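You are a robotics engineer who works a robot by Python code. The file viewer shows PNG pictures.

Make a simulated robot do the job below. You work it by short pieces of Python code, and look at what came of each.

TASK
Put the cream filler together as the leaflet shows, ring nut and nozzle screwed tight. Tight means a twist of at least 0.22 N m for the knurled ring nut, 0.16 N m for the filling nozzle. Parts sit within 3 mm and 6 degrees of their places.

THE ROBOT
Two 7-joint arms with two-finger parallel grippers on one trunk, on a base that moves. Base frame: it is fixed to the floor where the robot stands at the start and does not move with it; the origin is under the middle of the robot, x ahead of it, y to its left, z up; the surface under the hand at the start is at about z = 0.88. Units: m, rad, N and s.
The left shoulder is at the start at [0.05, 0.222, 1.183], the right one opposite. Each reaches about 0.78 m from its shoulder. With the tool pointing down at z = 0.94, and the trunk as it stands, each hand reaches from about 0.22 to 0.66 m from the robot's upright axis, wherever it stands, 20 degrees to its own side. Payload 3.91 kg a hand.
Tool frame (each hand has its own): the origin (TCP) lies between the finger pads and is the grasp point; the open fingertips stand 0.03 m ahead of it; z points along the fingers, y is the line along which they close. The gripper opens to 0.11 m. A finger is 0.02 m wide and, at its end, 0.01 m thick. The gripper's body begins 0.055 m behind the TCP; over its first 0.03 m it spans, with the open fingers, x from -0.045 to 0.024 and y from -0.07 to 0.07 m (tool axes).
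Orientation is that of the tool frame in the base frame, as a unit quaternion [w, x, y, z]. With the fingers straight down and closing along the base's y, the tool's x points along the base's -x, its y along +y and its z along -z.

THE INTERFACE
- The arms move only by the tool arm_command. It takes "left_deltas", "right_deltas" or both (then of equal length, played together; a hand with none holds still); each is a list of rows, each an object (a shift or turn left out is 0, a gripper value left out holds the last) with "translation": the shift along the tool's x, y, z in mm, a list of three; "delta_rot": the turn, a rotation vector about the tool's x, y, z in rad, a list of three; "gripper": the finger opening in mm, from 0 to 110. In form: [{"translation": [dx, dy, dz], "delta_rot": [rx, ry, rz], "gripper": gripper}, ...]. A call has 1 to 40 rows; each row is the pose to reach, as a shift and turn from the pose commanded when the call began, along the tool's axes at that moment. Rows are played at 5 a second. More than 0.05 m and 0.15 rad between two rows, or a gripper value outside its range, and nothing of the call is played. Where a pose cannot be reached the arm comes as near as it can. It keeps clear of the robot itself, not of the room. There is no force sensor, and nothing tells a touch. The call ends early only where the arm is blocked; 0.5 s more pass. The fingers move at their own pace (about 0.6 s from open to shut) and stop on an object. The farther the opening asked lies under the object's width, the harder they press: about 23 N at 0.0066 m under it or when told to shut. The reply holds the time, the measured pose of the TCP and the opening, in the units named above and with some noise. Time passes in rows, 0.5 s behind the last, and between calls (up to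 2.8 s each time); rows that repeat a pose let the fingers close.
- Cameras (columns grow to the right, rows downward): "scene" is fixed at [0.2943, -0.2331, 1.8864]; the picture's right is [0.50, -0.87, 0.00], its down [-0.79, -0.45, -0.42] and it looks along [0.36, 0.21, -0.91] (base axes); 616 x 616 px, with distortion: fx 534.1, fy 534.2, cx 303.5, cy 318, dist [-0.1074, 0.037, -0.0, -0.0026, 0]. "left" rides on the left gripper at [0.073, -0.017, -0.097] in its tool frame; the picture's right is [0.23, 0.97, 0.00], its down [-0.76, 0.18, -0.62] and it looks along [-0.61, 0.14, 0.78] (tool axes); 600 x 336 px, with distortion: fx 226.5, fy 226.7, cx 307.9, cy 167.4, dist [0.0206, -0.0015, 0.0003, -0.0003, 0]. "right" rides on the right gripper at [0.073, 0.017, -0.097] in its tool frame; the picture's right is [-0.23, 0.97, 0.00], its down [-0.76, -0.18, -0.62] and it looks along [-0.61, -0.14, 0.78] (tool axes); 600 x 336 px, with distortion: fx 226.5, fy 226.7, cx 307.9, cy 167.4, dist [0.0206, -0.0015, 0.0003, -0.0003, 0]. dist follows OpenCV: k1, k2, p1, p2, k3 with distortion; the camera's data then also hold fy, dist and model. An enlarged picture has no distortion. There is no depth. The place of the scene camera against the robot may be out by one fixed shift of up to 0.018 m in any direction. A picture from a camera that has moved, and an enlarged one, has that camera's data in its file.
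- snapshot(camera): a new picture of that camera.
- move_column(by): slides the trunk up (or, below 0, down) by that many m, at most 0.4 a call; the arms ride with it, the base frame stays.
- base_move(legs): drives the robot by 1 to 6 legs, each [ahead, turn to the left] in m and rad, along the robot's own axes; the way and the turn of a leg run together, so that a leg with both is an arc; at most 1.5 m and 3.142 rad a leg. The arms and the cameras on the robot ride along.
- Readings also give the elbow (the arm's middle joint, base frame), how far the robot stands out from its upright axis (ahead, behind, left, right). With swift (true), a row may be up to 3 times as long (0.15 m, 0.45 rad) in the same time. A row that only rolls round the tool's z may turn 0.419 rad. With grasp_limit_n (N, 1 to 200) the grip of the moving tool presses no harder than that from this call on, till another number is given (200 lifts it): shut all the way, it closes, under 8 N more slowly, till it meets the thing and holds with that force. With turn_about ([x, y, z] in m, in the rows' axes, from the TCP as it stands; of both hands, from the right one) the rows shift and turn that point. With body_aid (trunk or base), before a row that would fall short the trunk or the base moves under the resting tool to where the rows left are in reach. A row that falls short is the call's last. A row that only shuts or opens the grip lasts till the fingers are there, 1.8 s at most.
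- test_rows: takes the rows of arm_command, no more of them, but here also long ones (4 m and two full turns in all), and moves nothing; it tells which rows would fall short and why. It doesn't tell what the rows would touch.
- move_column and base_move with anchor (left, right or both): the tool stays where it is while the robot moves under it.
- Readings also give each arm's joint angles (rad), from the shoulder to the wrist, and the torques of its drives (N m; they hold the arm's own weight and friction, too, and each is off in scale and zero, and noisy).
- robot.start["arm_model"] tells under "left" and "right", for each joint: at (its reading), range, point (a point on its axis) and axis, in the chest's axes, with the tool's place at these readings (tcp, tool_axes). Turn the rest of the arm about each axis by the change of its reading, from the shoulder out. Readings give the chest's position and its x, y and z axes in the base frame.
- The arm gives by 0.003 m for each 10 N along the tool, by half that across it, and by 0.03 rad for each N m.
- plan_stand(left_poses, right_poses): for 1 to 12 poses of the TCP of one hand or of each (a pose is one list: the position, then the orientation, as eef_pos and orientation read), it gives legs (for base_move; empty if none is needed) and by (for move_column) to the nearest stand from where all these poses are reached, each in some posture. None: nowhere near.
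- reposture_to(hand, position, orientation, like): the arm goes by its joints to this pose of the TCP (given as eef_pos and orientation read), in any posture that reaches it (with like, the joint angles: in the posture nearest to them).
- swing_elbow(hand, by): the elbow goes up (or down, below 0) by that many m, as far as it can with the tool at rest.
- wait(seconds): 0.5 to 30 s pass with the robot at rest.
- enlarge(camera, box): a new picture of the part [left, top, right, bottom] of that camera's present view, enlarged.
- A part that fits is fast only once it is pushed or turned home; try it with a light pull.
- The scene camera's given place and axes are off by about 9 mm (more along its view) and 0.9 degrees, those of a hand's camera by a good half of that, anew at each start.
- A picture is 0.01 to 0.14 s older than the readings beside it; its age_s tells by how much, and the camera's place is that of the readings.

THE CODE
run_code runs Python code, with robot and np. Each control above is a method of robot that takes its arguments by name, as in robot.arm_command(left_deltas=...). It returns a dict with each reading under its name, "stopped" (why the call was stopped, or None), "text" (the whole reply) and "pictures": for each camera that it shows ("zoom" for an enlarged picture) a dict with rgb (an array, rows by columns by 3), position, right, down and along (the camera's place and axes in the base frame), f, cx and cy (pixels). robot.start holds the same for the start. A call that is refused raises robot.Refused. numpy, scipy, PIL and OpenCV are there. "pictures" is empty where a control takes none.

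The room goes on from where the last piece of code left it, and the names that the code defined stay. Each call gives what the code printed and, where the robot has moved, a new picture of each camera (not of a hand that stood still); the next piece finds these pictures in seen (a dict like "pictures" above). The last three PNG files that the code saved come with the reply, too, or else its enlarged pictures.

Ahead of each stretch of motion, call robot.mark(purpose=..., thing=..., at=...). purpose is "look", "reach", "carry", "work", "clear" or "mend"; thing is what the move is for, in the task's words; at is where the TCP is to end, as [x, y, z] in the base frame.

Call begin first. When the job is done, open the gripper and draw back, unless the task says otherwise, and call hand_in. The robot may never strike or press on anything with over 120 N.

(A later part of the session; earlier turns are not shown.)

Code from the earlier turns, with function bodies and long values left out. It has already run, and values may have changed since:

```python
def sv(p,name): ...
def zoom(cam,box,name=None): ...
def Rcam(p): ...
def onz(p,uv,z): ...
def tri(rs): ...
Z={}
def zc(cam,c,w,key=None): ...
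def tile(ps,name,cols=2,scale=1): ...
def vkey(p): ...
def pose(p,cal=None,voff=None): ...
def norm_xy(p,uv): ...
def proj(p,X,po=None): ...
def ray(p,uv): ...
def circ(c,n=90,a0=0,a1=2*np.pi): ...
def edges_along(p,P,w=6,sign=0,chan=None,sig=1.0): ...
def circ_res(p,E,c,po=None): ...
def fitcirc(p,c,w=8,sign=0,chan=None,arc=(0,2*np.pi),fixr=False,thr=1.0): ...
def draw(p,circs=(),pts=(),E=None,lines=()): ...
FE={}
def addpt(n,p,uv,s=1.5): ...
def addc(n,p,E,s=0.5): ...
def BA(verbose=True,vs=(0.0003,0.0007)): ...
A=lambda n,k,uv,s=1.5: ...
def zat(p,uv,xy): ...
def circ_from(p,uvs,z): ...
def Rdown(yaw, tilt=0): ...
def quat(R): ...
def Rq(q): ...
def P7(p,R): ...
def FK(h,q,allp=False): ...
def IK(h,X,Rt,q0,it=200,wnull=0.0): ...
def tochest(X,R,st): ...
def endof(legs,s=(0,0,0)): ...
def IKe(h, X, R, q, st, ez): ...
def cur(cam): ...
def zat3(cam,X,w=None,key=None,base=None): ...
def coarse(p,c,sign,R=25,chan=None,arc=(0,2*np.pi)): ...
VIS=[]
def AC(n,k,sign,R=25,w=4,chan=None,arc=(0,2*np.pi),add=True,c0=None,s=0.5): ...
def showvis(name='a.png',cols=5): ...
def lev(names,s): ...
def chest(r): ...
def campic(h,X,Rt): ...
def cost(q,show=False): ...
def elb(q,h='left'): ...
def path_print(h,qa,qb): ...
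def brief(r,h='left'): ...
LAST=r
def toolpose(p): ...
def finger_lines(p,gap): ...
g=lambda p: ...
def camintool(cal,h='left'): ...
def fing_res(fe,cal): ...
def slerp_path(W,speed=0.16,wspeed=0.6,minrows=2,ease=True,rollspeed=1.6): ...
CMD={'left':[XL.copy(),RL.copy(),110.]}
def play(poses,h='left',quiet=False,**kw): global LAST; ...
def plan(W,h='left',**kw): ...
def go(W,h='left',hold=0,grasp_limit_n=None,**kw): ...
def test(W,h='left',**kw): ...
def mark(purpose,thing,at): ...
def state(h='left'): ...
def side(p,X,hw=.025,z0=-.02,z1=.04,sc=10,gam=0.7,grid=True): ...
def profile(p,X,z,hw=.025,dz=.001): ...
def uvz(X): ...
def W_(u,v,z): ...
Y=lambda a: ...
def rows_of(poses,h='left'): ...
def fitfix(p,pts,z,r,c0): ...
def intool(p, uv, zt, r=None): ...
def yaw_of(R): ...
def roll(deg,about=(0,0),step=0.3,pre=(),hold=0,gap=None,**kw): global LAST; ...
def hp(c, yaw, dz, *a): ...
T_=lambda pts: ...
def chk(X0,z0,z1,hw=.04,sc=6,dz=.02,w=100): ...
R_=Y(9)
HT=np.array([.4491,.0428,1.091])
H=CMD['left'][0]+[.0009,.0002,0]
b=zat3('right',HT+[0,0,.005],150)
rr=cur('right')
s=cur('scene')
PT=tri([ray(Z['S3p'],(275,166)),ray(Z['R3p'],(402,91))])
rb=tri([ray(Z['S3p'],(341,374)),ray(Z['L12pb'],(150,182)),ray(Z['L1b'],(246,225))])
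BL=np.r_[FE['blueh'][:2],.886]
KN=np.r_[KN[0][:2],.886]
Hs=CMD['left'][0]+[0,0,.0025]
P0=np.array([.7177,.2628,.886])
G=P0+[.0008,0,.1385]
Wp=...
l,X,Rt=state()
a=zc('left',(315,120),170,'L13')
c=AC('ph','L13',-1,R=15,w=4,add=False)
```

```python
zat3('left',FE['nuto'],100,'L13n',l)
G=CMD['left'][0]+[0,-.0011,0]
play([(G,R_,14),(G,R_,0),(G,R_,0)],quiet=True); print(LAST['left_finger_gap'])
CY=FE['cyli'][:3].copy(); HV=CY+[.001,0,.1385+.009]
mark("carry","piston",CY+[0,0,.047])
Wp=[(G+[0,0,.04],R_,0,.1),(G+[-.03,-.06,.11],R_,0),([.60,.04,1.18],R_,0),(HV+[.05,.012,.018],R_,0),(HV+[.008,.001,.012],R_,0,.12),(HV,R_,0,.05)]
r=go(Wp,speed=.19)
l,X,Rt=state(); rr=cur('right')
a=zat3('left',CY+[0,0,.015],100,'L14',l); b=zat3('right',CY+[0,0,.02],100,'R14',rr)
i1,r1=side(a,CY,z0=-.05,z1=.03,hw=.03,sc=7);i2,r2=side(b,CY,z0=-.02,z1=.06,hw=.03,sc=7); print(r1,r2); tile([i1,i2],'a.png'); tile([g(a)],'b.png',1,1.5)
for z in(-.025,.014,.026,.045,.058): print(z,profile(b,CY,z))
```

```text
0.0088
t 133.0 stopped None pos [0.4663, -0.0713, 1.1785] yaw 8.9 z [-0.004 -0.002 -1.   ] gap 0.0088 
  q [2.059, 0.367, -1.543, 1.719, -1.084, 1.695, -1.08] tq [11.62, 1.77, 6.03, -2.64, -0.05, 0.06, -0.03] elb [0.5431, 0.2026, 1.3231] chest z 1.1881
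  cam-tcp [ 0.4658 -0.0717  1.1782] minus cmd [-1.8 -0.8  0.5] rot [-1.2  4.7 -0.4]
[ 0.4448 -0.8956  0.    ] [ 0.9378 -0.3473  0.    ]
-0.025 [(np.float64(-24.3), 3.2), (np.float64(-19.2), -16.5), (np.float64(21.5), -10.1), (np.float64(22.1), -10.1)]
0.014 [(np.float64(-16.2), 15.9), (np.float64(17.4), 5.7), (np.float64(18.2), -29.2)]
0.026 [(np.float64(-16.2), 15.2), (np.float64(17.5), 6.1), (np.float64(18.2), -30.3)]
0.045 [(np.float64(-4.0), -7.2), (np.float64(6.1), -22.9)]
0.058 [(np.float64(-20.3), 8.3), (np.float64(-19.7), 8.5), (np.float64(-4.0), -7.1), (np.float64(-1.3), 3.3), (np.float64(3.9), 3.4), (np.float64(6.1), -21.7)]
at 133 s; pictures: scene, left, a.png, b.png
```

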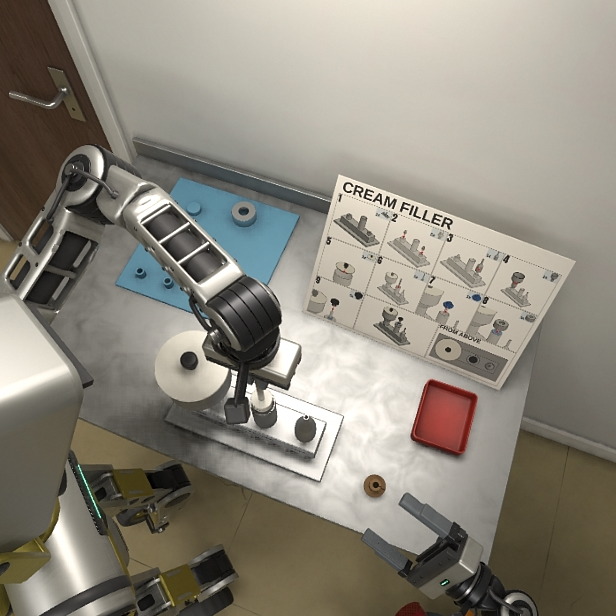

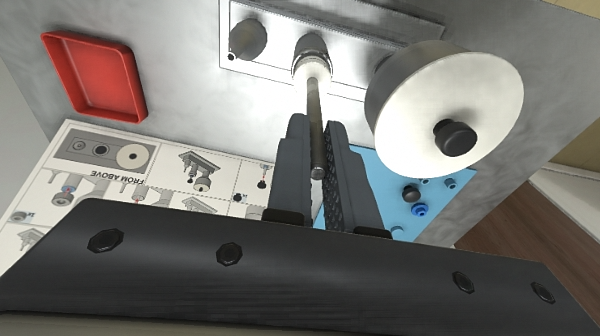

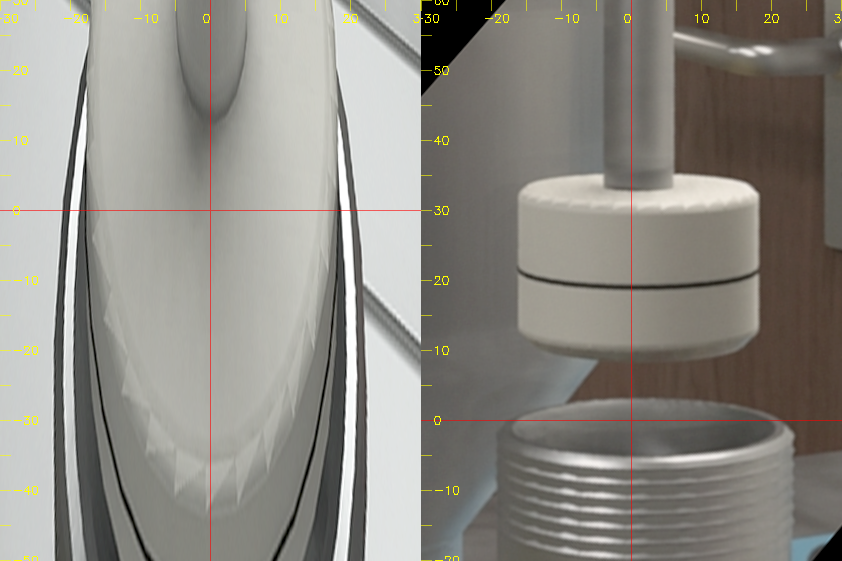

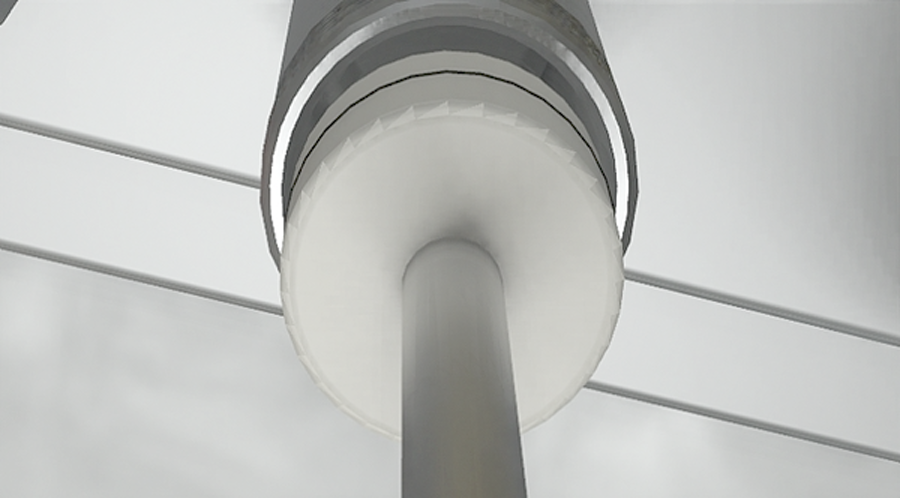

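```python
H=CMD['left'][0]+[.0013,.0008,0]
mark("work","piston",H-[0,0,.10])
r=go([(H-[0,0,.007],R_,0,.04),(H-[0,0,.020],R_,0,.025)])
l,X,Rt,b,i1=chk(CY,-.02,.06,hw=.03); ims=[i1]
if (X-CMD['left'][0])[2]<.003:
    r=go([(H-[0,0,.088],R_,0,.05)]); l,X,Rt,b,i2=chk(CY,-.02,.06,hw=.03); ims.append(i2)
tile(ims,'a.png')
```

```text
t 134.3 stopped None pos [0.4689, -0.0692, 1.1585] yaw 8.8 z [-0.006 -0.004 -1.   ] gap 0.0088 
  q [2.037, 0.384, -1.578, 1.766, -1.11, 1.644, -1.075] tq [11.79, 1.2, 5.9, -2.45, -0.03, 0.26, -0.02] elb [0.5478, 0.2057, 1.3202] chest z 1.1894
  cam-tcp [ 0.4681 -0.0693  1.1589] minus cmd [-0.7  0.7  1.2] rot [-1.7  5.3 -0.1]
t 136.6 stopped None pos [0.4688, -0.07, 1.0904] yaw 9.1 z [ 0.002  0.    -1.   ] gap 0.0088 
  q [1.925, 0.393, -1.655, 1.861, -1.244, 1.531, -1.025] tq [11.82, 0.95, 6.11, -1.75, -0.24, 0.09, 0.05] elb [0.5601, 0.2035, 1.2876] chest z 1.1894
  cam-tcp [ 0.4658 -0.0703  1.0899] minus cmd [-3.1 -0.2  0.2] rot [-0.2  0.   1.3]
at 137 s; pictures: scene, left, a.png
```

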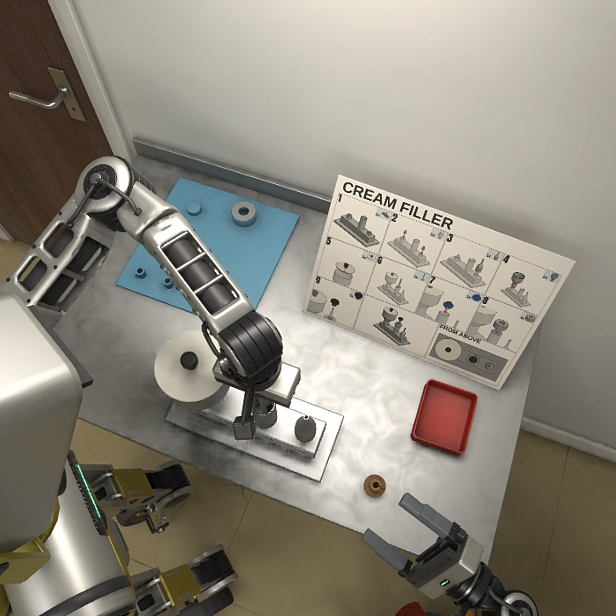

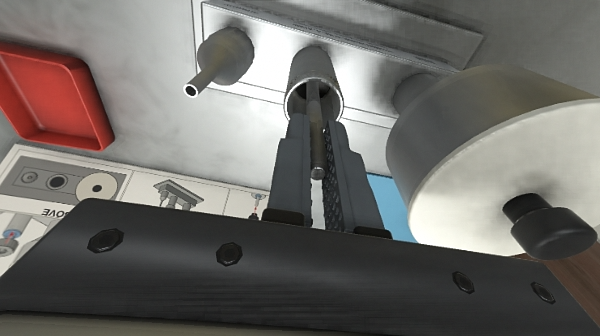

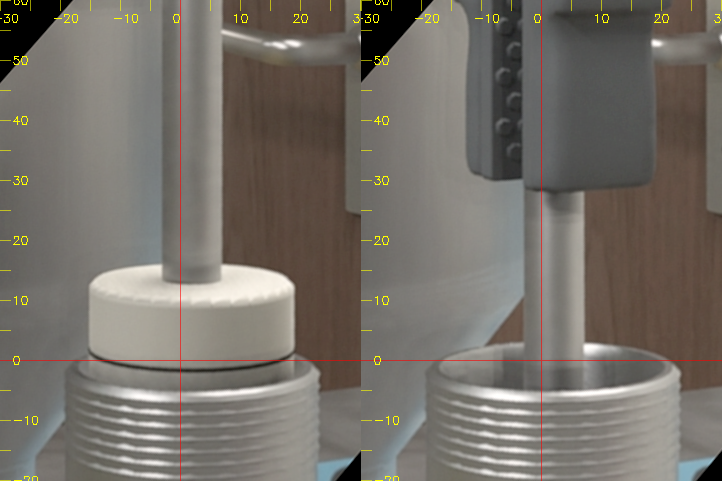

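```python
H2=CMD['left'][0]+[-.0005,0,0]
for dz in(.010,.017,.023):
    r=go([(H2-[0,0,dz],R_,0,.03)]); l,X,Rt=state()
    d=(X[2]+r['left_eef_pos'][2])/2-CMD['left'][0][2]; print(d)
    if d>.0018: break
l,X,Rt,b,i2=chk(CY,-.02,.06,hw=.03); tile([i2],'a.png',1)
```

```text
t 137.6 stopped None pos [0.4684, -0.0698, 1.0793] yaw 8.9 z [ 0.002  0.    -1.   ] gap 0.0088 
  q [1.906, 0.394, -1.669, 1.878, -1.269, 1.511, -1.014] tq [11.87, 0.42, 6.14, -1.93, 0.05, 0.15, 0.0] elb [0.5619, 0.2026, 1.2811] chest z 1.1894
  cam-tcp [ 0.4659 -0.0703  1.0792] minus cmd [-2.4 -0.3 -0.5] rot [ 0.2 -1.8 -0.3]
-0.0004602721372313212
t 138.4 stopped None pos [0.4675, -0.0713, 1.0775] yaw 8.9 z [ 0.    -0.002 -1.   ] gap 0.0088 
  q [1.899, 0.396, -1.672, 1.878, -1.276, 1.506, -1.016] tq [9.6, 0.51, 4.19, -1.35, -0.2, 0.21, -0.02] elb [0.5605, 0.2023, 1.2788] chest z 1.1896
  cam-tcp [ 0.4685 -0.0699  1.0757] minus cmd [0.1 0.2 3. ] rot [-0.8  1.4  0.8]
0.0038624600259329345
  cam-tcp [ 0.4685 -0.0699  1.0757] minus cmd [0.1 0.2 3. ] rot [-0.8  1.4  0.8]
at 138 s; pictures: scene, left, a.png
```

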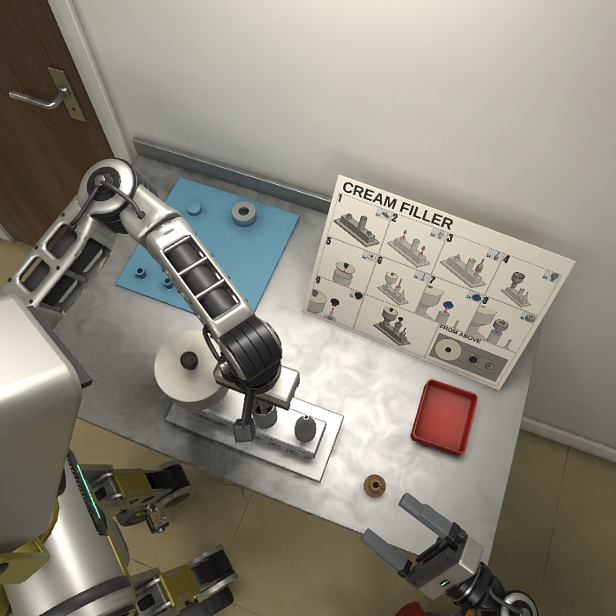

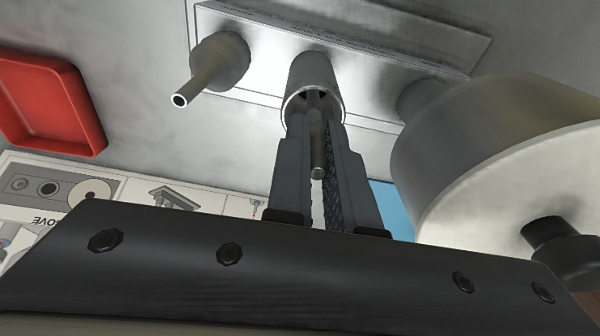

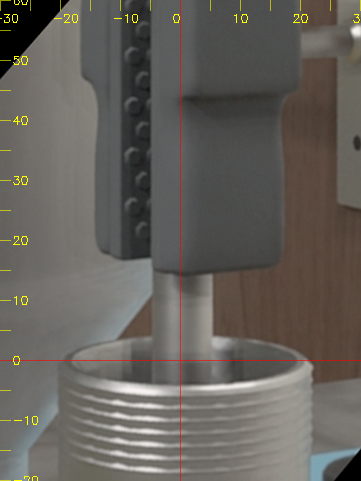

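```python
c=AC('blueh','L13b',1,R=20,w=3,chan=(0,.3,.7),add=False); c2=AC('blueh','L12pb',1,R=20,w=3,chan=(0,.3,.7),add=False); VIS.clear()
Hs=CMD['left'][0]+[-.0003,0,.0032]
mark("clear","piston",Hs+[0,0,.06])
play([(Hs,R_,0),(Hs,R_,28),(Hs,R_,28)],quiet=True)
BL=np.r_[FE['blueh'][:2],.886]; G=BL+[.0005,-.0005,.0455]
mark("reach","blue rod guide",G)
Wp=[(Hs+[.002,0,.04],R_,28,.12),(Hs+[.045,.008,.068],R_,32),([.60,.07,1.125],R_,38),(G+[-.015,-.04,.09],R_,40),(G+[0,0,.035],R_,40,.15),(G,R_,40,.08)]
r=go(Wp,speed=.2)
l,X,Rt=state(); s=cur('scene'); rr=cur('right')
a=zat3('left',BL+[0,0,.018],130,'L15',l); c=AC('blueh','L15',1,R=20,w=3,chan=(0,.3,.7),add=False); VIS.clear(); print('fit in tool',Rt.T@(c[:3]-X)*1000)
sc_=zat3('scene',CY+[0,0,.03],104,'Srod',s); b=zat3('right',CY+[0,0,.03],100,'Rrod',rr)
tile([draw(g(a),[FE['blueh'],np.r_[BL+[0,0,.0125],.02]])],'a.png',1,1.5); tile([draw(sc_,[FE['cyli'],np.r_[CY[:2],1.086,.0049]]),side(b,CY,z0=-.02,z1=.07,hw=.03,sc=6)[0]],'b.png')
for z in(-.006,.02,.05): print(z,profile(b,CY,z))
```

```text
blueh L13b [0.6981 0.3155 0.9124 0.0055] 120 d [-0.46  0.27  0.    0.02]
blueh L12pb [0.6981 0.3149 0.9124 0.0054] 120 d [-0.45 -0.36  0.   -0.01]
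t 143.6 stopped None pos [0.6979, 0.3131, 0.932] yaw 8.9 z [ 0.002 -0.002 -1.   ] gap 0.0402 
  q [1.593, 1.464, -1.817, 1.655, -1.587, 1.346, -2.283] tq [7.25, -0.3, 6.33, 0.09, -0.11, -0.04, 0.05] elb [0.4736, 0.4785, 1.1874] chest z 1.1891
  cam-tcp [0.6968 0.3149 0.9318] minus cmd [-2.2  0.2  0.3] rot [-2.  -0.4 -1.5]
blueh L15 [0.698  0.3161 0.9124 0.0054] 120 d [-0.59  0.84  0.    0.01]
fit in tool [-1.3143  1.0319 19.3653]
-0.006 [(np.float64(-20.4), -9.0), (np.float64(-16.0), 2.6), (np.float64(-15.3), 1.7), (np.float64(-12.8), 1.9), (np.float64(-11.5), 4.3), (np.float64(-10.7), 5.5), (np.float64(-10.0), -1.9), (np.float64(-8.7), 2.0), (np.float64(-8.0), 2.9), (np.float64(-7.2), 2.0), (np.float64(-6.2), 2.4), (np.float64(-3.2), -2.7), (np.float64(-1.9), -2.6), (np.float64(21.9), -11.2)]
0.02 [(np.float64(-4.3), -10.9), (np.float64(-1.6), 7.5), (np.float64(0.2), -6.7), (np.float64(3.0), 4.3), (np.float64(3.5), 4.2), (np.float64(5.8), -27.5)]
0.05 [(np.float64(-4.2), -9.9), (np.float64(-1.5), 16.0), (np.float64(0.2), -18.1), (np.float64(3.4), 4.6), (np.float64(5.8), -26.4), (np.float64(10.5), 5.4), (np.float64(11.3), -6.7), (np.float64(23.2), 4.1), (np.float64(23.9), -4.4)]
at 144 s; pictures: scene, left, a.png, b.png
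```

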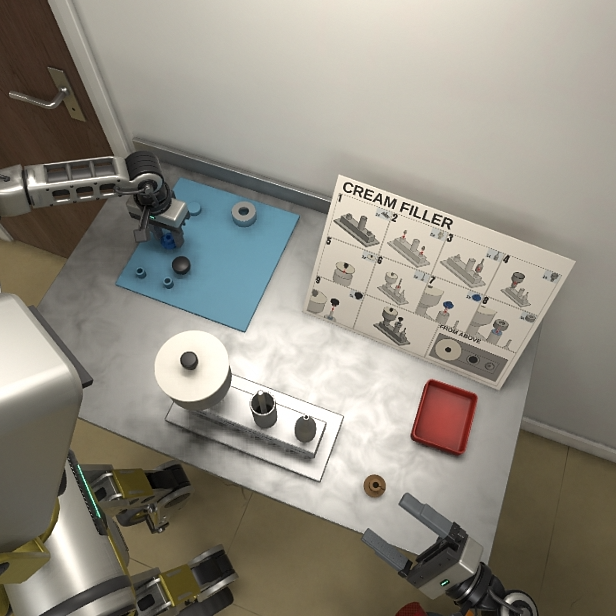

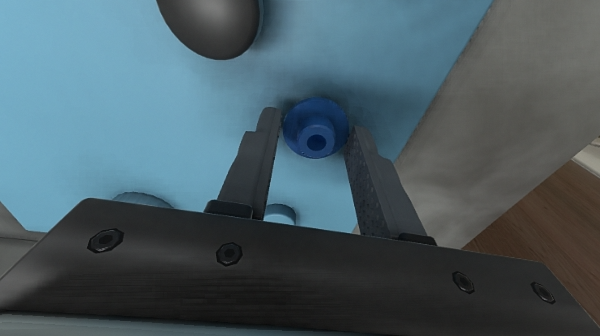

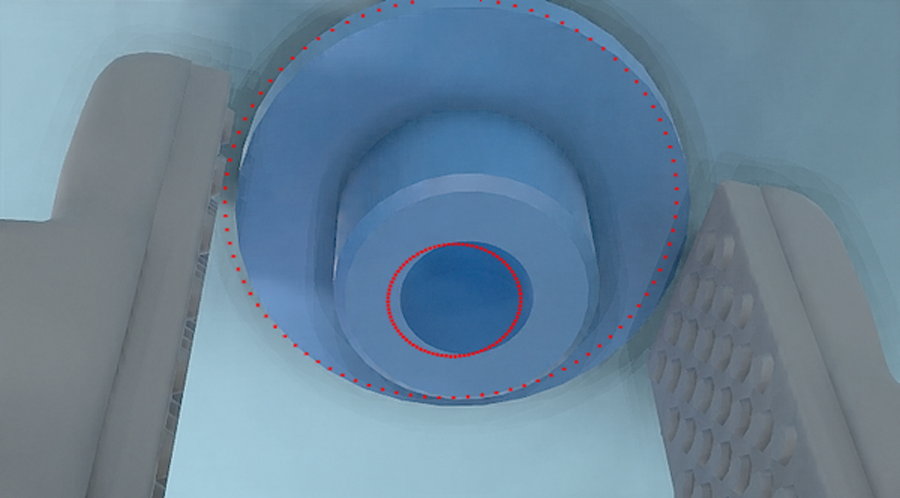

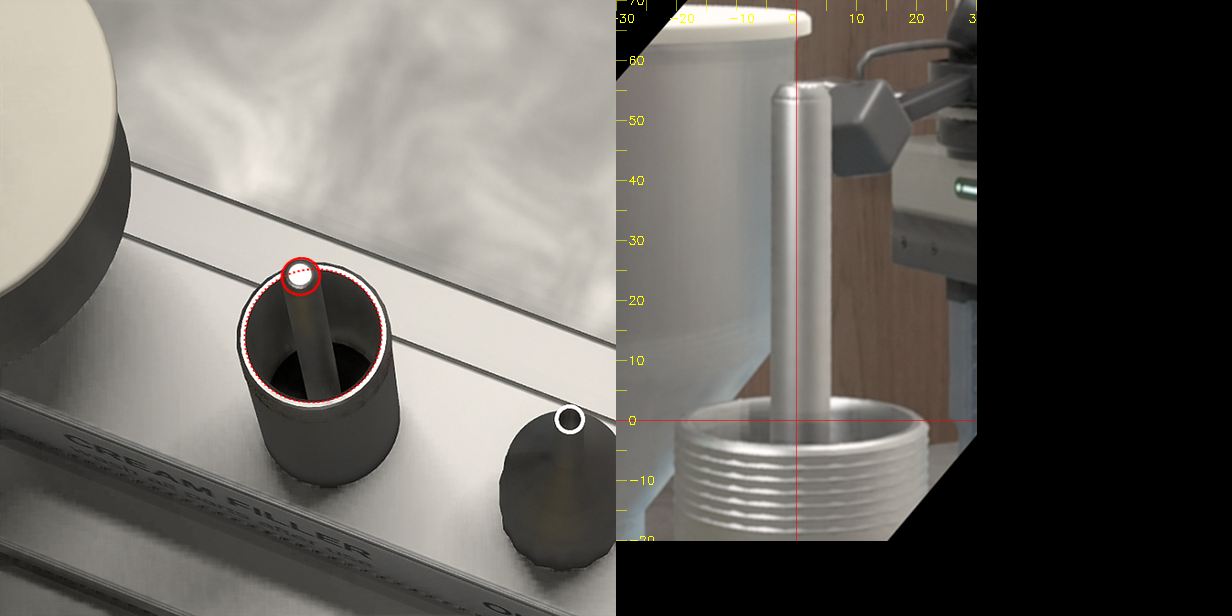

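```python
G=CMD['left'][0]+[.0011,.001,-.0008]
play([(G,R_,24),(G,R_,0),(G,R_,0)],quiet=True); print(LAST['left_finger_gap'])
HV=np.r_[CY[:2]+[.0012,.0003],1.138]
mark("carry","blue rod guide",np.r_[CY[:2],1.067])
Wp=[(G+[0,0,.035],R_,0,.1),(G+[-.025,-.07,.13],R_,0),([.595,.04,1.14],R_,0),(HV+[.05,.012,.018],R_,0),(HV+[.008,.001,.012],R_,0,.12),(HV,R_,0,.05)]
r=go(Wp,speed=.19)
l,X,Rt=state(); rr=cur('right'); RT=np.r_[CY[:2],1.086]
a=zc('left',(315,108),140); Z['L16']=a; b=zat3('right',RT+[0,0,.0],100,'R16',rr)
i1,r1=side(a,RT,z0=-.07,z1=.04,hw=.03,sc=6);i2,r2=side(b,RT,z0=-.03,z1=.04,hw=.03,sc=8); print(r1,r2); tile([i1,i2],'a.png'); tile([g(a)],'b.png',1,1.5)
for z in(-.02,-.006,.012,.017): print(z,profile(b,RT,z))
```

```text
0.0204
t 148.9 stopped None pos [0.4664, -0.0711, 1.138] yaw 8.9 z [ 0.002 -0.002 -1.   ] gap 0.0204 
  q [2.002, 0.384, -1.59, 1.799, -1.15, 1.618, -1.052] tq [11.51, 1.47, 5.87, -2.37, -0.06, -0.03, -0.03] elb [0.5504, 0.2039, 1.3057] chest z 1.1876
  cam-tcp [ 0.4673 -0.0709  1.1387] minus cmd [-0.5 -0.3  0.7] rot [-1.8 -0.1  0.1]
[ 0.4414 -0.8973  0.    ] [ 0.9368 -0.3499  0.    ]
-0.02 [(np.float64(-4.3), -9.8), (np.float64(-1.6), 11.7), (np.float64(0.1), -12.0), (np.float64(3.4), 4.1), (np.float64(5.7), -25.4)]
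-0.006 [(np.float64(-4.3), -9.6), (np.float64(-1.6), 15.1), (np.float64(0.1), -18.0), (np.float64(3.4), 4.3), (np.float64(5.7), -26.8)]
0.012 [(np.float64(-16.1), -40.1), (np.float64(17.8), -11.1)]
0.017 [(np.float64(-20.5), 1.4), (np.float64(-19.3), 4.6), (np.float64(-16.4), 4.1), (np.float64(-15.9), -6.4), (np.float64(11.0), 1.0), (np.float64(17.3), 5.4), (np.float64(17.9), -5.8), (np.float64(20.2), 2.1), (np.float64(20.8), -5.2), (np.float64(23.3), -2.1), (np.float64(24.0), 1.2)]
at 149 s; pictures: scene, left, a.png, b.png
```

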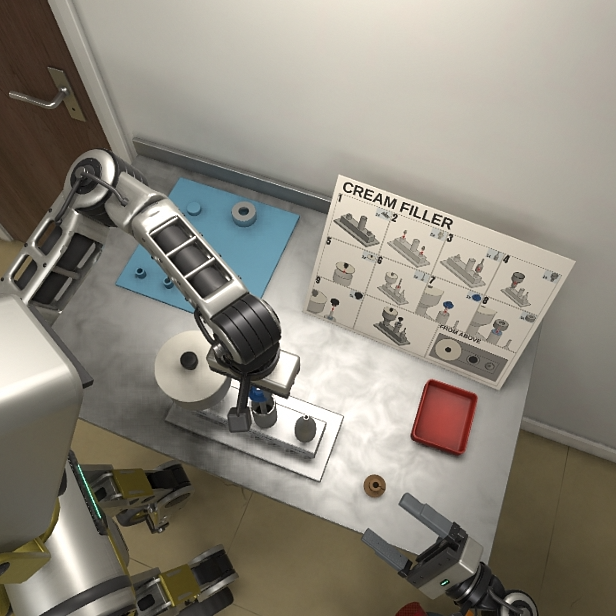

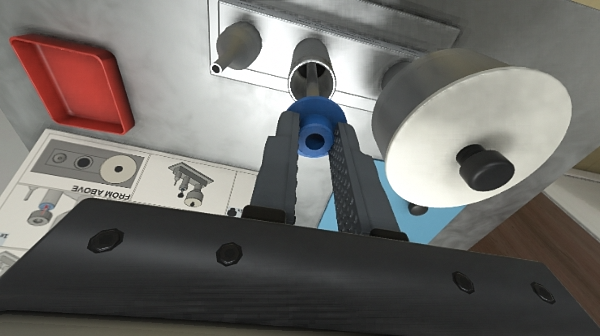

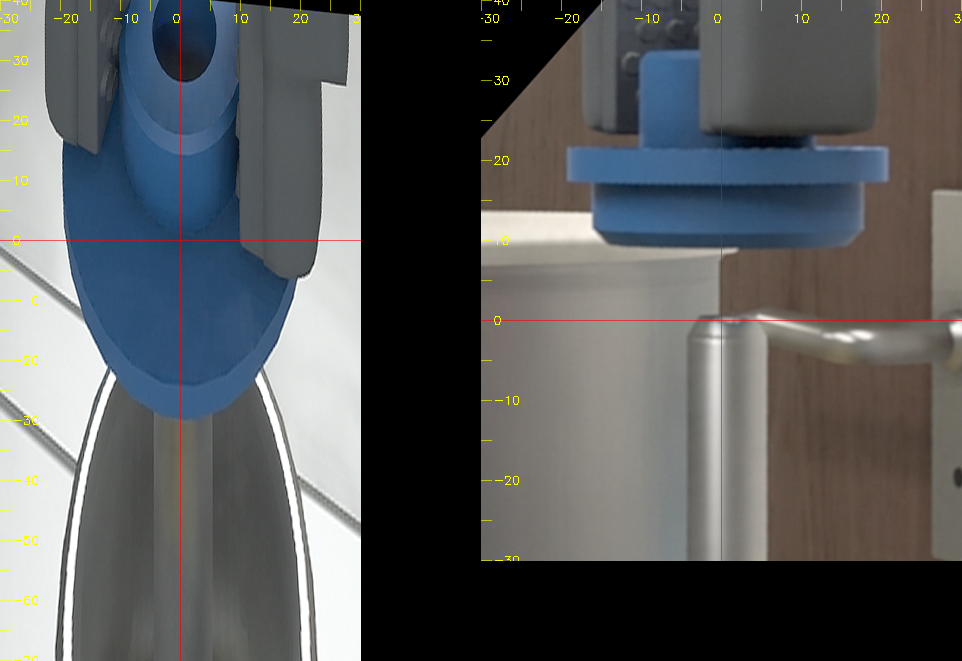

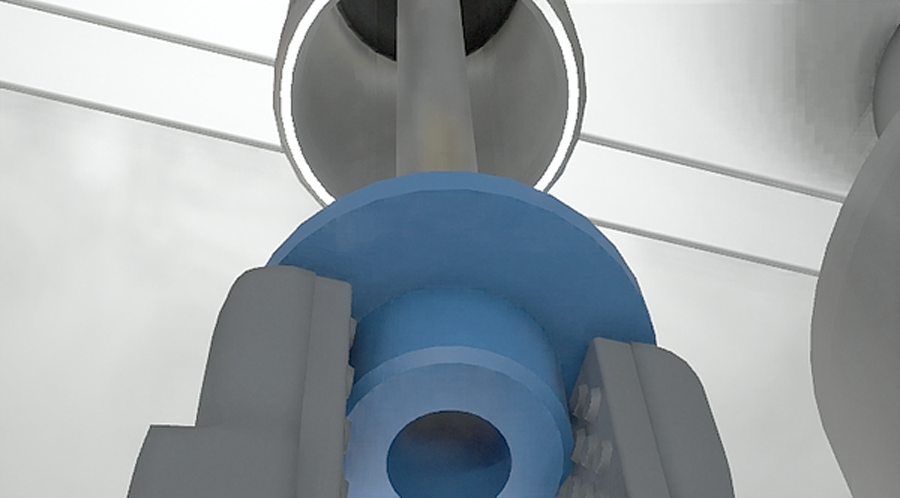

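```python
H=CMD['left'][0]+[-.0001,.0001,0]
mark("work","blue rod guide",H-[0,0,.073])
r=go([(H-[0,0,.005],R_,0,.04),(H-[0,0,.017],R_,0,.025)])
l,X,Rt,b,i1=chk(CY,-.015,.08,hw=.03,dz=.03); ims=[i1]
if (X-CMD['left'][0])[2]<.0028:
    r=go([(H-[0,0,.058],R_,0,.05),(H-[0,0,.0755],R_,0,.025)],hold=1); l,X,Rt,b,i2=chk(CY,-.015,.08,hw=.03,dz=.03); ims.append(i2)
tile(ims,'a.png')
```

```text
t 150.5 stopped None pos [0.4675, -0.0724, 1.1219] yaw 8.9 z [ 0.002 -0.002 -1.   ] gap 0.0204 
  q [1.99, 0.386, -1.625, 1.822, -1.171, 1.578, -1.047] tq [11.36, 0.49, 5.97, -2.31, -0.09, 0.07, -0.03] elb [0.5535, 0.2058, 1.3025] chest z 1.1872
  cam-tcp [ 0.4651 -0.0698  1.1224] minus cmd [-2.5  0.6  1.4] rot [-0.6  0.2 -0.6]
t 152.8 stopped None pos [0.4674, -0.0711, 1.0658] yaw 8.8 z [ 0.002  0.    -1.   ] gap 0.0204 
  q [1.892, 0.391, -1.693, 1.885, -1.29, 1.482, -1.011] tq [10.2, 1.14, 3.85, -1.1, -0.41, 0.08, 0.06] elb [0.5612, 0.2013, 1.2725] chest z 1.1895
  cam-tcp [ 0.4661 -0.0715  1.0666] minus cmd [-1.6 -1.1  4.1] rot [-0.2 -0.9 -1. ]
at 153 s; pictures: scene, left, a.png
```

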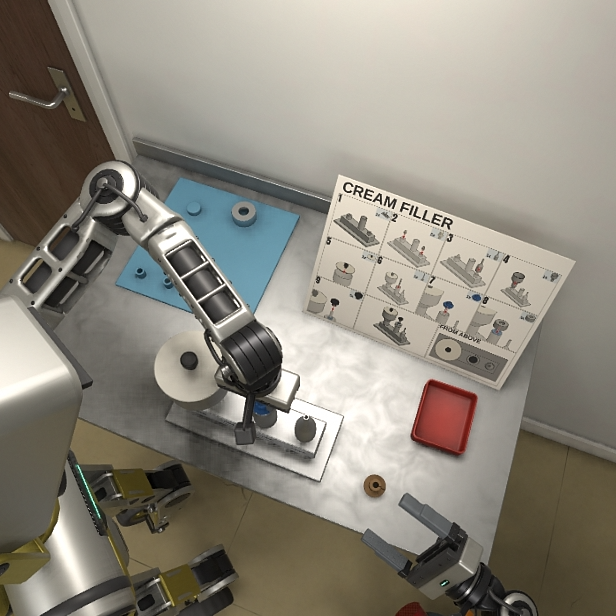

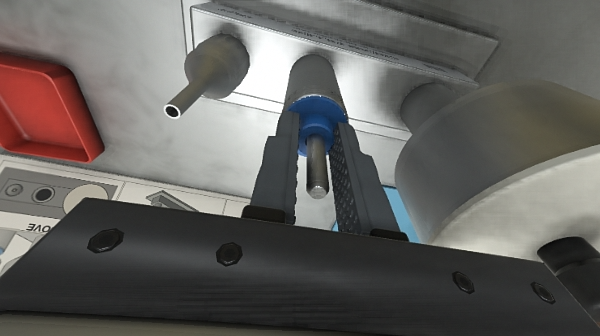

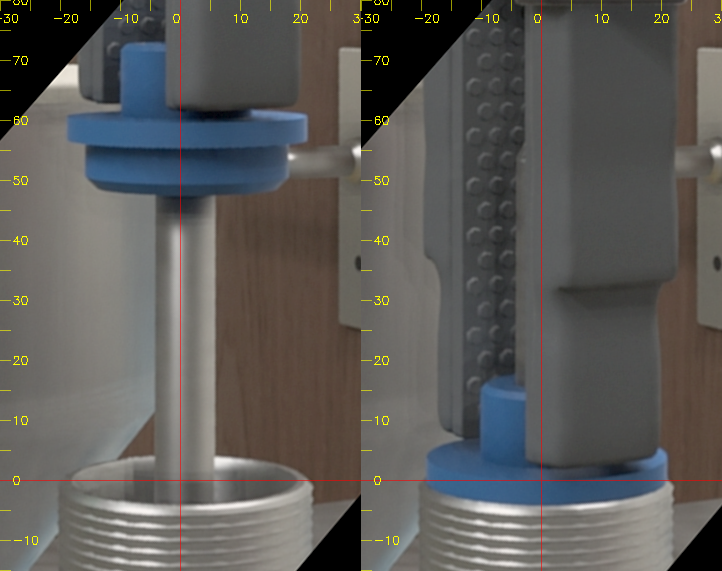

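```python
rr=cur('right'); b=zat3('right',X+[0,0,.05],190,'Rgrip',rr)
def toolbox(X,Rt,x0,x1,y0,y1,z0,z1):
    c=[np.array([x,y,z]) for x in(x0,x1) for y in(y0,y1) for z in(z0,z1)]
    return [(X+Rt@a,X+Rt@b_) for i,a in enumerate(c) for b_ in c[i+1:] if np.sum(a!=b_)==1]
tile([side(b,X,hw=.11,z0=-.04,z1=.14,sc=5)[0]],'a.png',1)
s=cur('scene'); XRr,RRr=toolpose(rr); p=zc('scene',(440,550),140)
L=toolbox(XRr,RRr,-.01,.01,.055,.07,-.042,0)+toolbox(XRr,RRr,-.01,.01,-.07,-.055,-.042,0)+toolbox(XRr,RRr,-.024,.024,-.06,.06,-.085,-.055)
tile([p,draw(p,lines=L)],'b.png')
print(XRr,RRr)
```

```text
[ 0.395  -0.3446  1.072 ] [[-0.8791  0.4598  0.1257]
 [ 0.0775 -0.1222  0.9895]
 [ 0.4703  0.8796  0.0718]]
at 153 s; pictures: a.png, b.png
```

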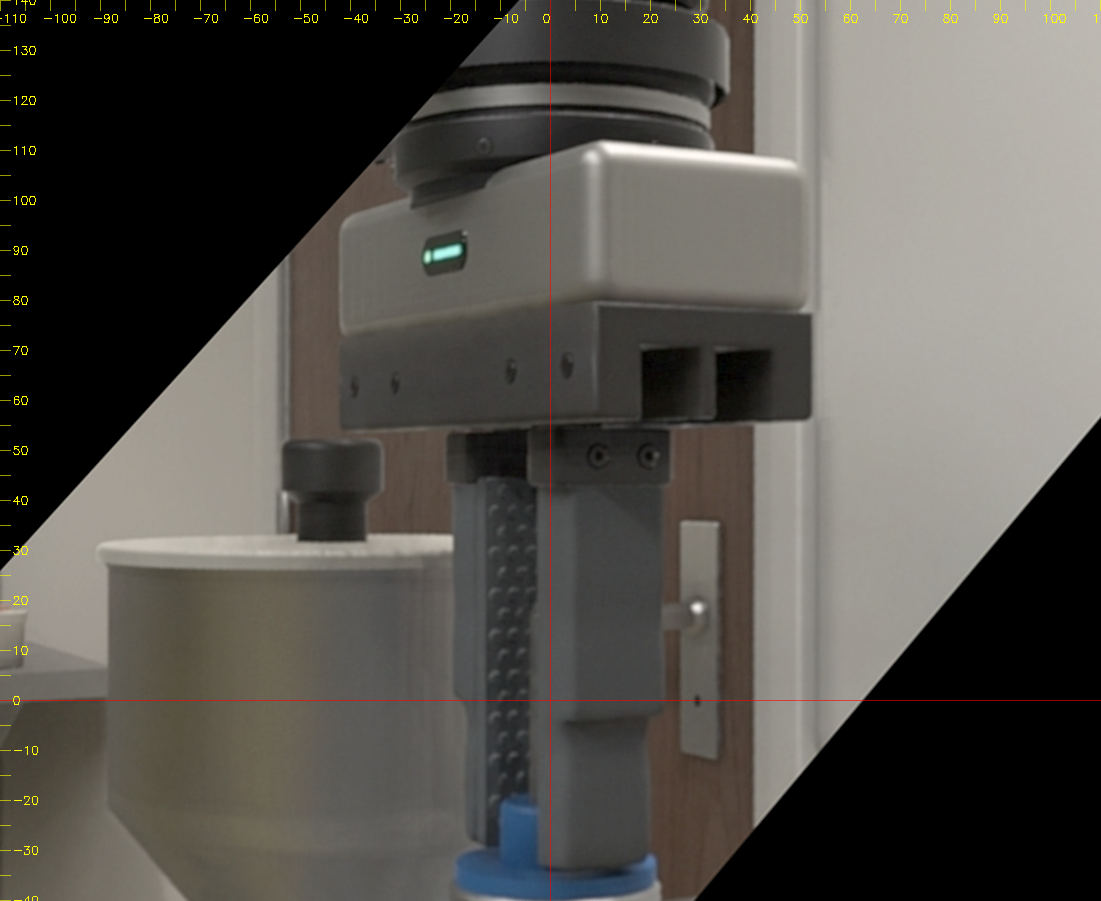

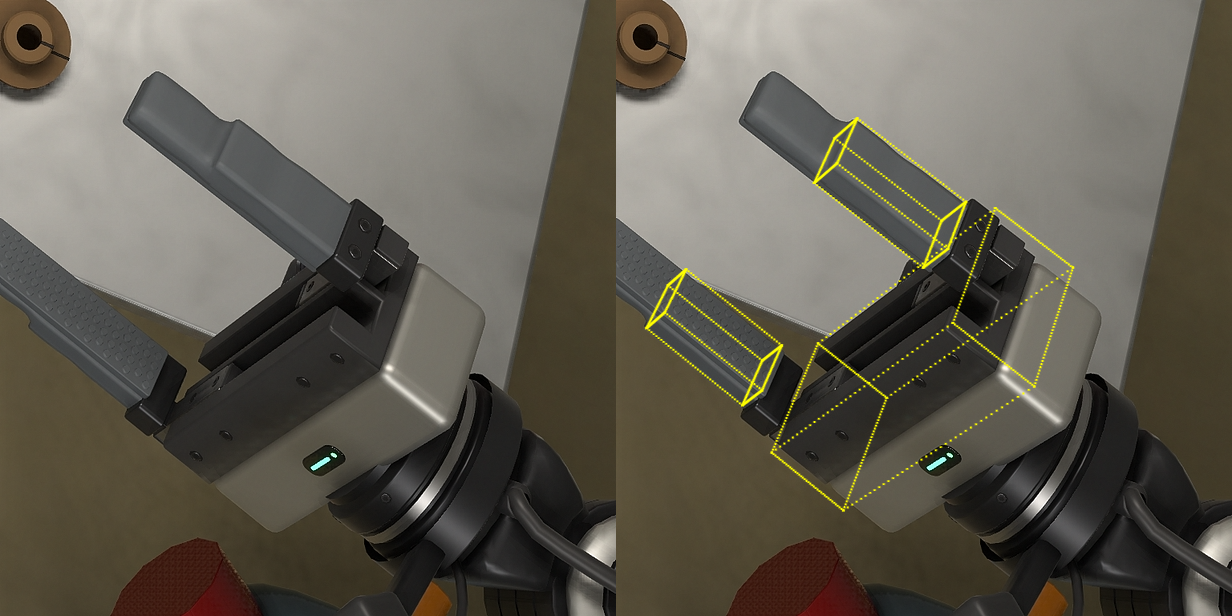

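```python
c=AC('nuto','L13n',0,R=15,w=3,add=False); VIS.clear()
Hs=CMD['left'][0]+[0,0,.003]
mark("clear","blue rod guide",Hs+[0,0,.07])
play([(Hs,R_,36),(Hs,R_,36)],quiet=True)
NT=FE['nuto'][:3].copy(); G=NT+[.001,0,.0135]; print(NT)
mark("reach","knurled ring nut",G)
Wp=[(Hs+[.002,0,.045],R_,36,.12),(Hs+[.045,.004,.072],R_,44),([.65,.055,1.115],R_,66),(G+[-.035,-.025,.085],R_,72),(G+[0,0,.035],R_,72,.15),(G,R_,72,.08)]
test(Wp,speed=.2)
r=go(Wp,speed=.2)
l,X,Rt=state(); s=cur('scene'); rr=cur('right')
a=zat3('left',NT-[0,0,.004],200,'L17',l); c=AC('nuto','L17',0,R=10,w=3,add=False,arc=(-1.7,1.7)); showvis('c.png'); print('fit in tool',Rt.T@(c[:3]-X)*1000,'model',Rt.T@(NT-X)*1000)
b=zat3('right',CY+[0,0,.02],100,'Rg',rr)
tile([draw(g(a),[FE['nuto'],np.r_[NT,.0113]])],'a.png',1,1.5); tile([side(b,CY,z0=-.02,z1=.06,hw=.03,sc=7)[0]],'b.png',1)
```

```text
nuto L13n [0.8354 0.2138 0.9124 0.0258] 87 d [-0.42  0.59  0.    0.01]
[0.8359 0.2132 0.9124]
20 rows
every row is in reach
t 157.6 stopped None pos [0.8357, 0.2126, 0.9272] yaw 9.2 z [-0.     0.002 -1.   ] gap 0.0713 
  q [1.491, 0.801, -1.738, 0.742, -1.443, 1.379, -2.536] tq [14.22, 1.14, 4.39, -0.65, -0.07, -0.04, 0.03] elb [0.5714, 0.3161, 1.1678] chest z 1.1915
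  cam-tcp [0.8359 0.2131 0.9269] minus cmd [-1. -0.  1.] rot [0.6 0.3 7.5]
nuto L17 [0.8363 0.2143 0.9124 0.0257] 119 d [ 0.38  1.1   0.   -0.05]
fit in tool [-0.5335  1.0351 14.5124] model [ 0.0239  0.0161 14.5119]
at 158 s; pictures: scene, left, c.png, a.png, b.png
```

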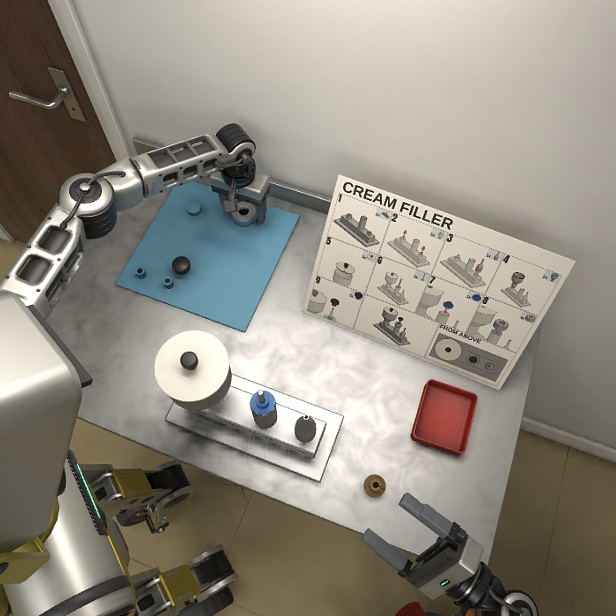

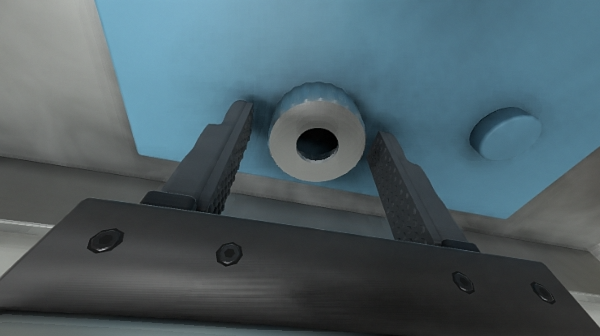

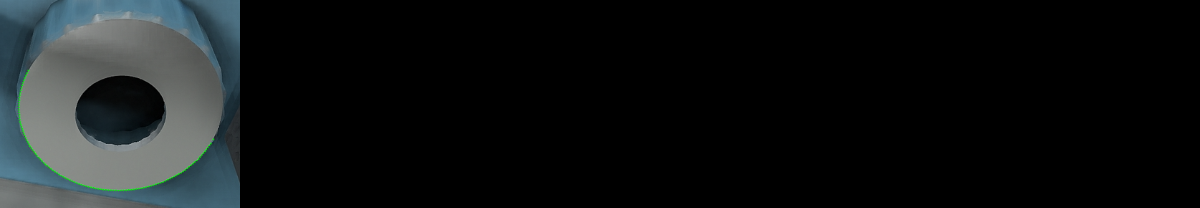

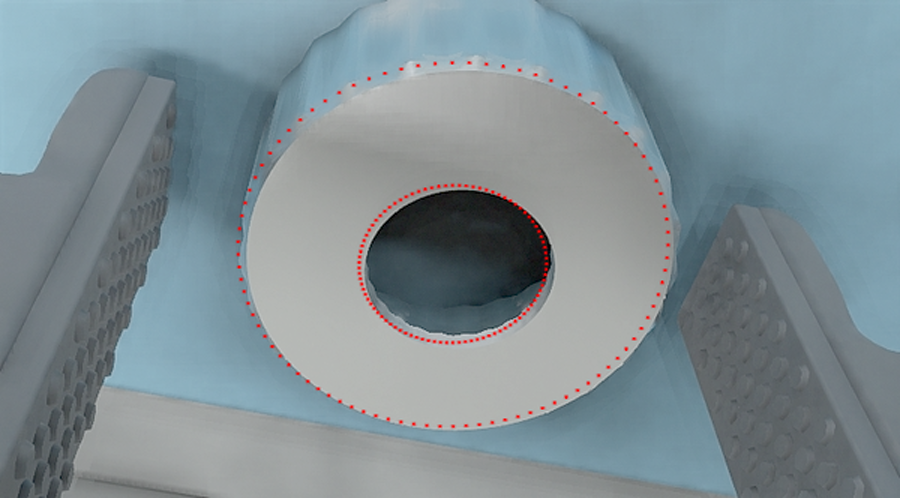

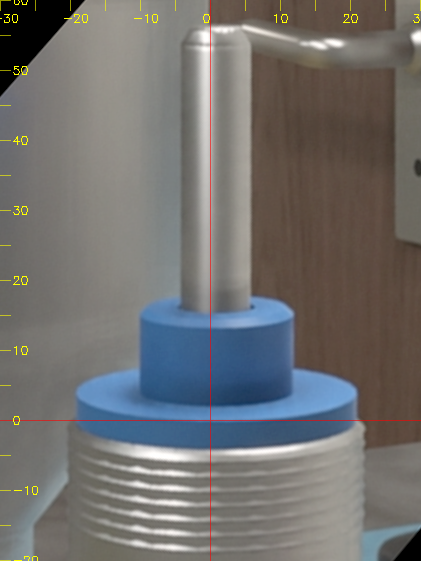

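```python
G=CMD['left'][0]+[.0003,.0008,-.0005]
play([(G,R_,56),(G,R_,0),(G,R_,0)],quiet=True); print(LAST['left_finger_gap'])
HV=np.r_[CY[:2]+[.0006,.0002],1.081]
mark("carry","knurled ring nut",np.r_[CY[:2],1.057])
Wp=[(G+[0,0,.03],R_,0,.09),(G+[-.05,-.035,.115],Y(38),0),([.66,.04,1.13],Y(105),0),(HV+[.075,.005,.075],Y(178),0),(HV+[.008,.0,.064],Y(218),0),(HV+[0,0,.05],Y(222),0,.06),(HV,Y(222),0,.07)]
test(Wp,speed=.2,wspeed=.72)
r=go(Wp,speed=.2,wspeed=.72); R_=CMD['left'][1]
l,X,Rt=state(); rr=cur('right')
a=zc('left',(315,120),200); Z['L18']=a; b=zat3('right',CY+[0,0,.015],100,'R18',rr)
i1,r1=side(a,CY,z0=-.08,z1=.06,hw=.035,sc=5);i2,r2=side(b,CY,z0=-.03,z1=.06,hw=.035,sc=7); print(r1,r2); tile([i1,i2],'a.png'); tile([g(a)],'b.png',1,1.5)
for z in(-.01,.002,.015): print(z,profile(b,CY,z,.032))
```

```text
0.0523
34 rows
every row is in reach
t 165.9 stopped None pos [0.4661, -0.0697, 1.0819] yaw -137.8 z [ 0.001  0.003 -1.   ] gap 0.0523 
  q [2.203, 0.321, -1.983, 1.874, -1.028, 1.255, 2.585] tq [11.69, 1.42, 5.49, -3.15, -0.11, -0.01, 0.01] elb [0.5254, 0.2011, 1.3508] chest z 1.1883
  cam-tcp [ 0.466  -0.0704  1.0826] minus cmd [-1.1  0.3  1.6] rot [ 2.3 -1.1  2.9]
[-0.864   0.5036  0.    ] [ 0.9368 -0.3498  0.    ]
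-0.01 [(np.float64(-24.2), 1.9), (np.float64(-23.3), 2.8), (np.float64(-21.1), -5.6), (np.float64(-19.9), -2.1), (np.float64(-15.4), 2.1), (np.float64(-13.4), 1.6), (np.float64(-12.3), 2.9), (np.float64(-10.9), 5.5), (np.float64(-9.3), -3.7), (np.float64(-8.2), 3.4), (np.float64(-7.6), 2.6), (np.float64(-6.4), 2.9), (np.float64(-5.6), 2.2), (np.float64(-5.0), -3.1), (np.float64(-3.6), -3.2), (np.float64(-2.5), -3.0), (np.float64(1.1), -1.7), (np.float64(13.1), 1.3), (np.float64(22.0), -7.8)]
0.002 [(np.float64(-19.0), -5.9), (np.float64(20.4), 7.2), (np.float64(21.1), -13.8)]
0.015 [(np.float64(14.2), 3.6), (np.float64(19.7), 3.8), (np.float64(27.0), -22.0)]
at 166 s; pictures: scene, left, a.png, b.png
```

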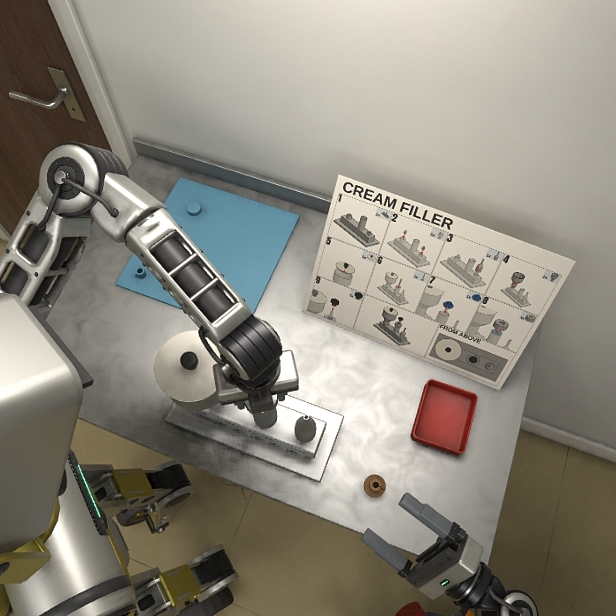

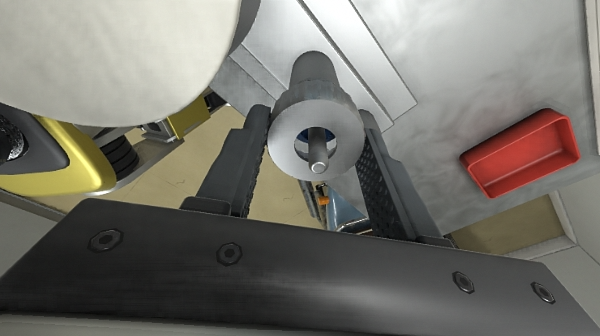

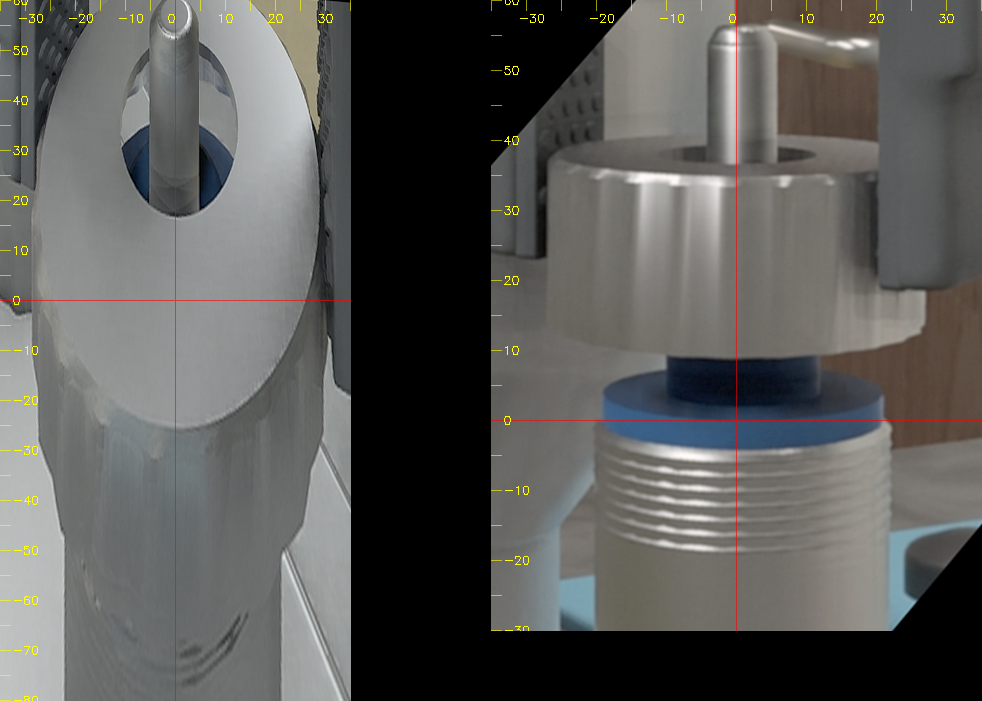

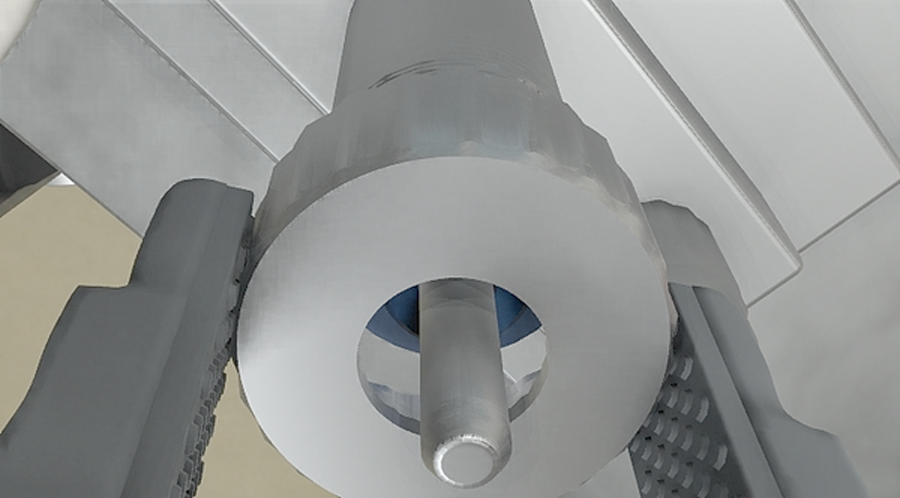

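```python
p=Z['L18']; T2=lambda pts:[(x/1.5,y/1.5) for x,y in pts]
hole=T2([(358,365),(375,312),(415,285),(457,278),(505,290),(538,320),(548,355),(535,400),(385,418)])
ch=circ_from(p,hole,CY[2]+.0377); print('hole',(ch-np.r_[CY,0])*1000)
rod=T2([(441,463),(467,443),(494,463),(467,485)]); cr=circ_from(p,rod,CY[2]+.056); print('rod',(cr-np.r_[CY,0])*1000)
out=T2([(237,335),(265,245),(350,178),(455,156),(560,180),(640,250),(670,330),(640,430),(290,465)]); co=circ_from(p,out,CY[2]+.0377); print('outer',(co-np.r_[CY,0])*1000)
print('in tool',intool(p,hole,.014)*1000,intool(p,out,.014)*1000)
```

```text
hole [-0.6949  0.0935 37.7    11.6122]
rod [-0.2974 -1.2035 56.      2.8795]
outer [-0.8972  0.0986 37.7    26.0649]
in tool [ 0.033   0.0533 11.5404] [-0.1159 -0.0843 25.9024]
at 166 s; pictures: none, as the robot has not moved
```

```python
H=CMD['left'][0]+[.0005,-.0012,0]
mark("work","knurled ring nut",H-[0,0,.028])
r=go([(H-[0,0,.006],R_,0,.04),(H-[0,0,.020],R_,0,.025)])
l,X,Rt,b,i1=chk(CY,-.035,.04,hw=.035,dz=.005,sc=7); ims=[i1]
for dz in(.026,.031):
    d=(X[2]+r['left_eef_pos'][2])/2-CMD['left'][0][2]; print(d)
    if d>.0028: break
    r=go([(H-[0,0,dz],R_,0,.025)]); l,X,Rt,b,i2=chk(CY,-.035,.04,hw=.035,dz=.005,sc=7); ims.append(i2)
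tile(ims,'a.png',3)
```

```text
t 167.3 stopped None pos [0.4666, -0.0725, 1.0602] yaw -137.9 z [ 0.001  0.003 -1.   ] gap 0.0523 
  q [2.168, 0.307, -2.011, 1.883, -1.07, 1.211, 2.602] tq [11.66, 1.76, 5.53, -3.07, -0.09, 0.03, -0.05] elb [0.531, 0.1956, 1.3433] chest z 1.1883
  cam-tcp [ 0.4681 -0.0723  1.0611] minus cmd [ 0.4 -0.5  0.1] rot [2.  0.8 3.6]
-0.0003431799223170273
t 168.1 stopped None pos [0.4669, -0.0705, 1.0586] yaw -137.8 z [-0.001  0.002 -1.   ] gap 0.0523 
  q [2.162, 0.305, -2.014, 1.883, -1.073, 1.206, 2.604] tq [10.25, 1.13, 4.34, -2.62, -0.39, -0.5, 0.02] elb [0.531, 0.1934, 1.3437] chest z 1.1885
  cam-tcp [ 0.4673 -0.0718  1.058 ] minus cmd [-0.4  0.1  3. ] rot [2.5 1.2 2.9]
0.0033009003546782267
at 168 s; pictures: scene, left, a.png
```

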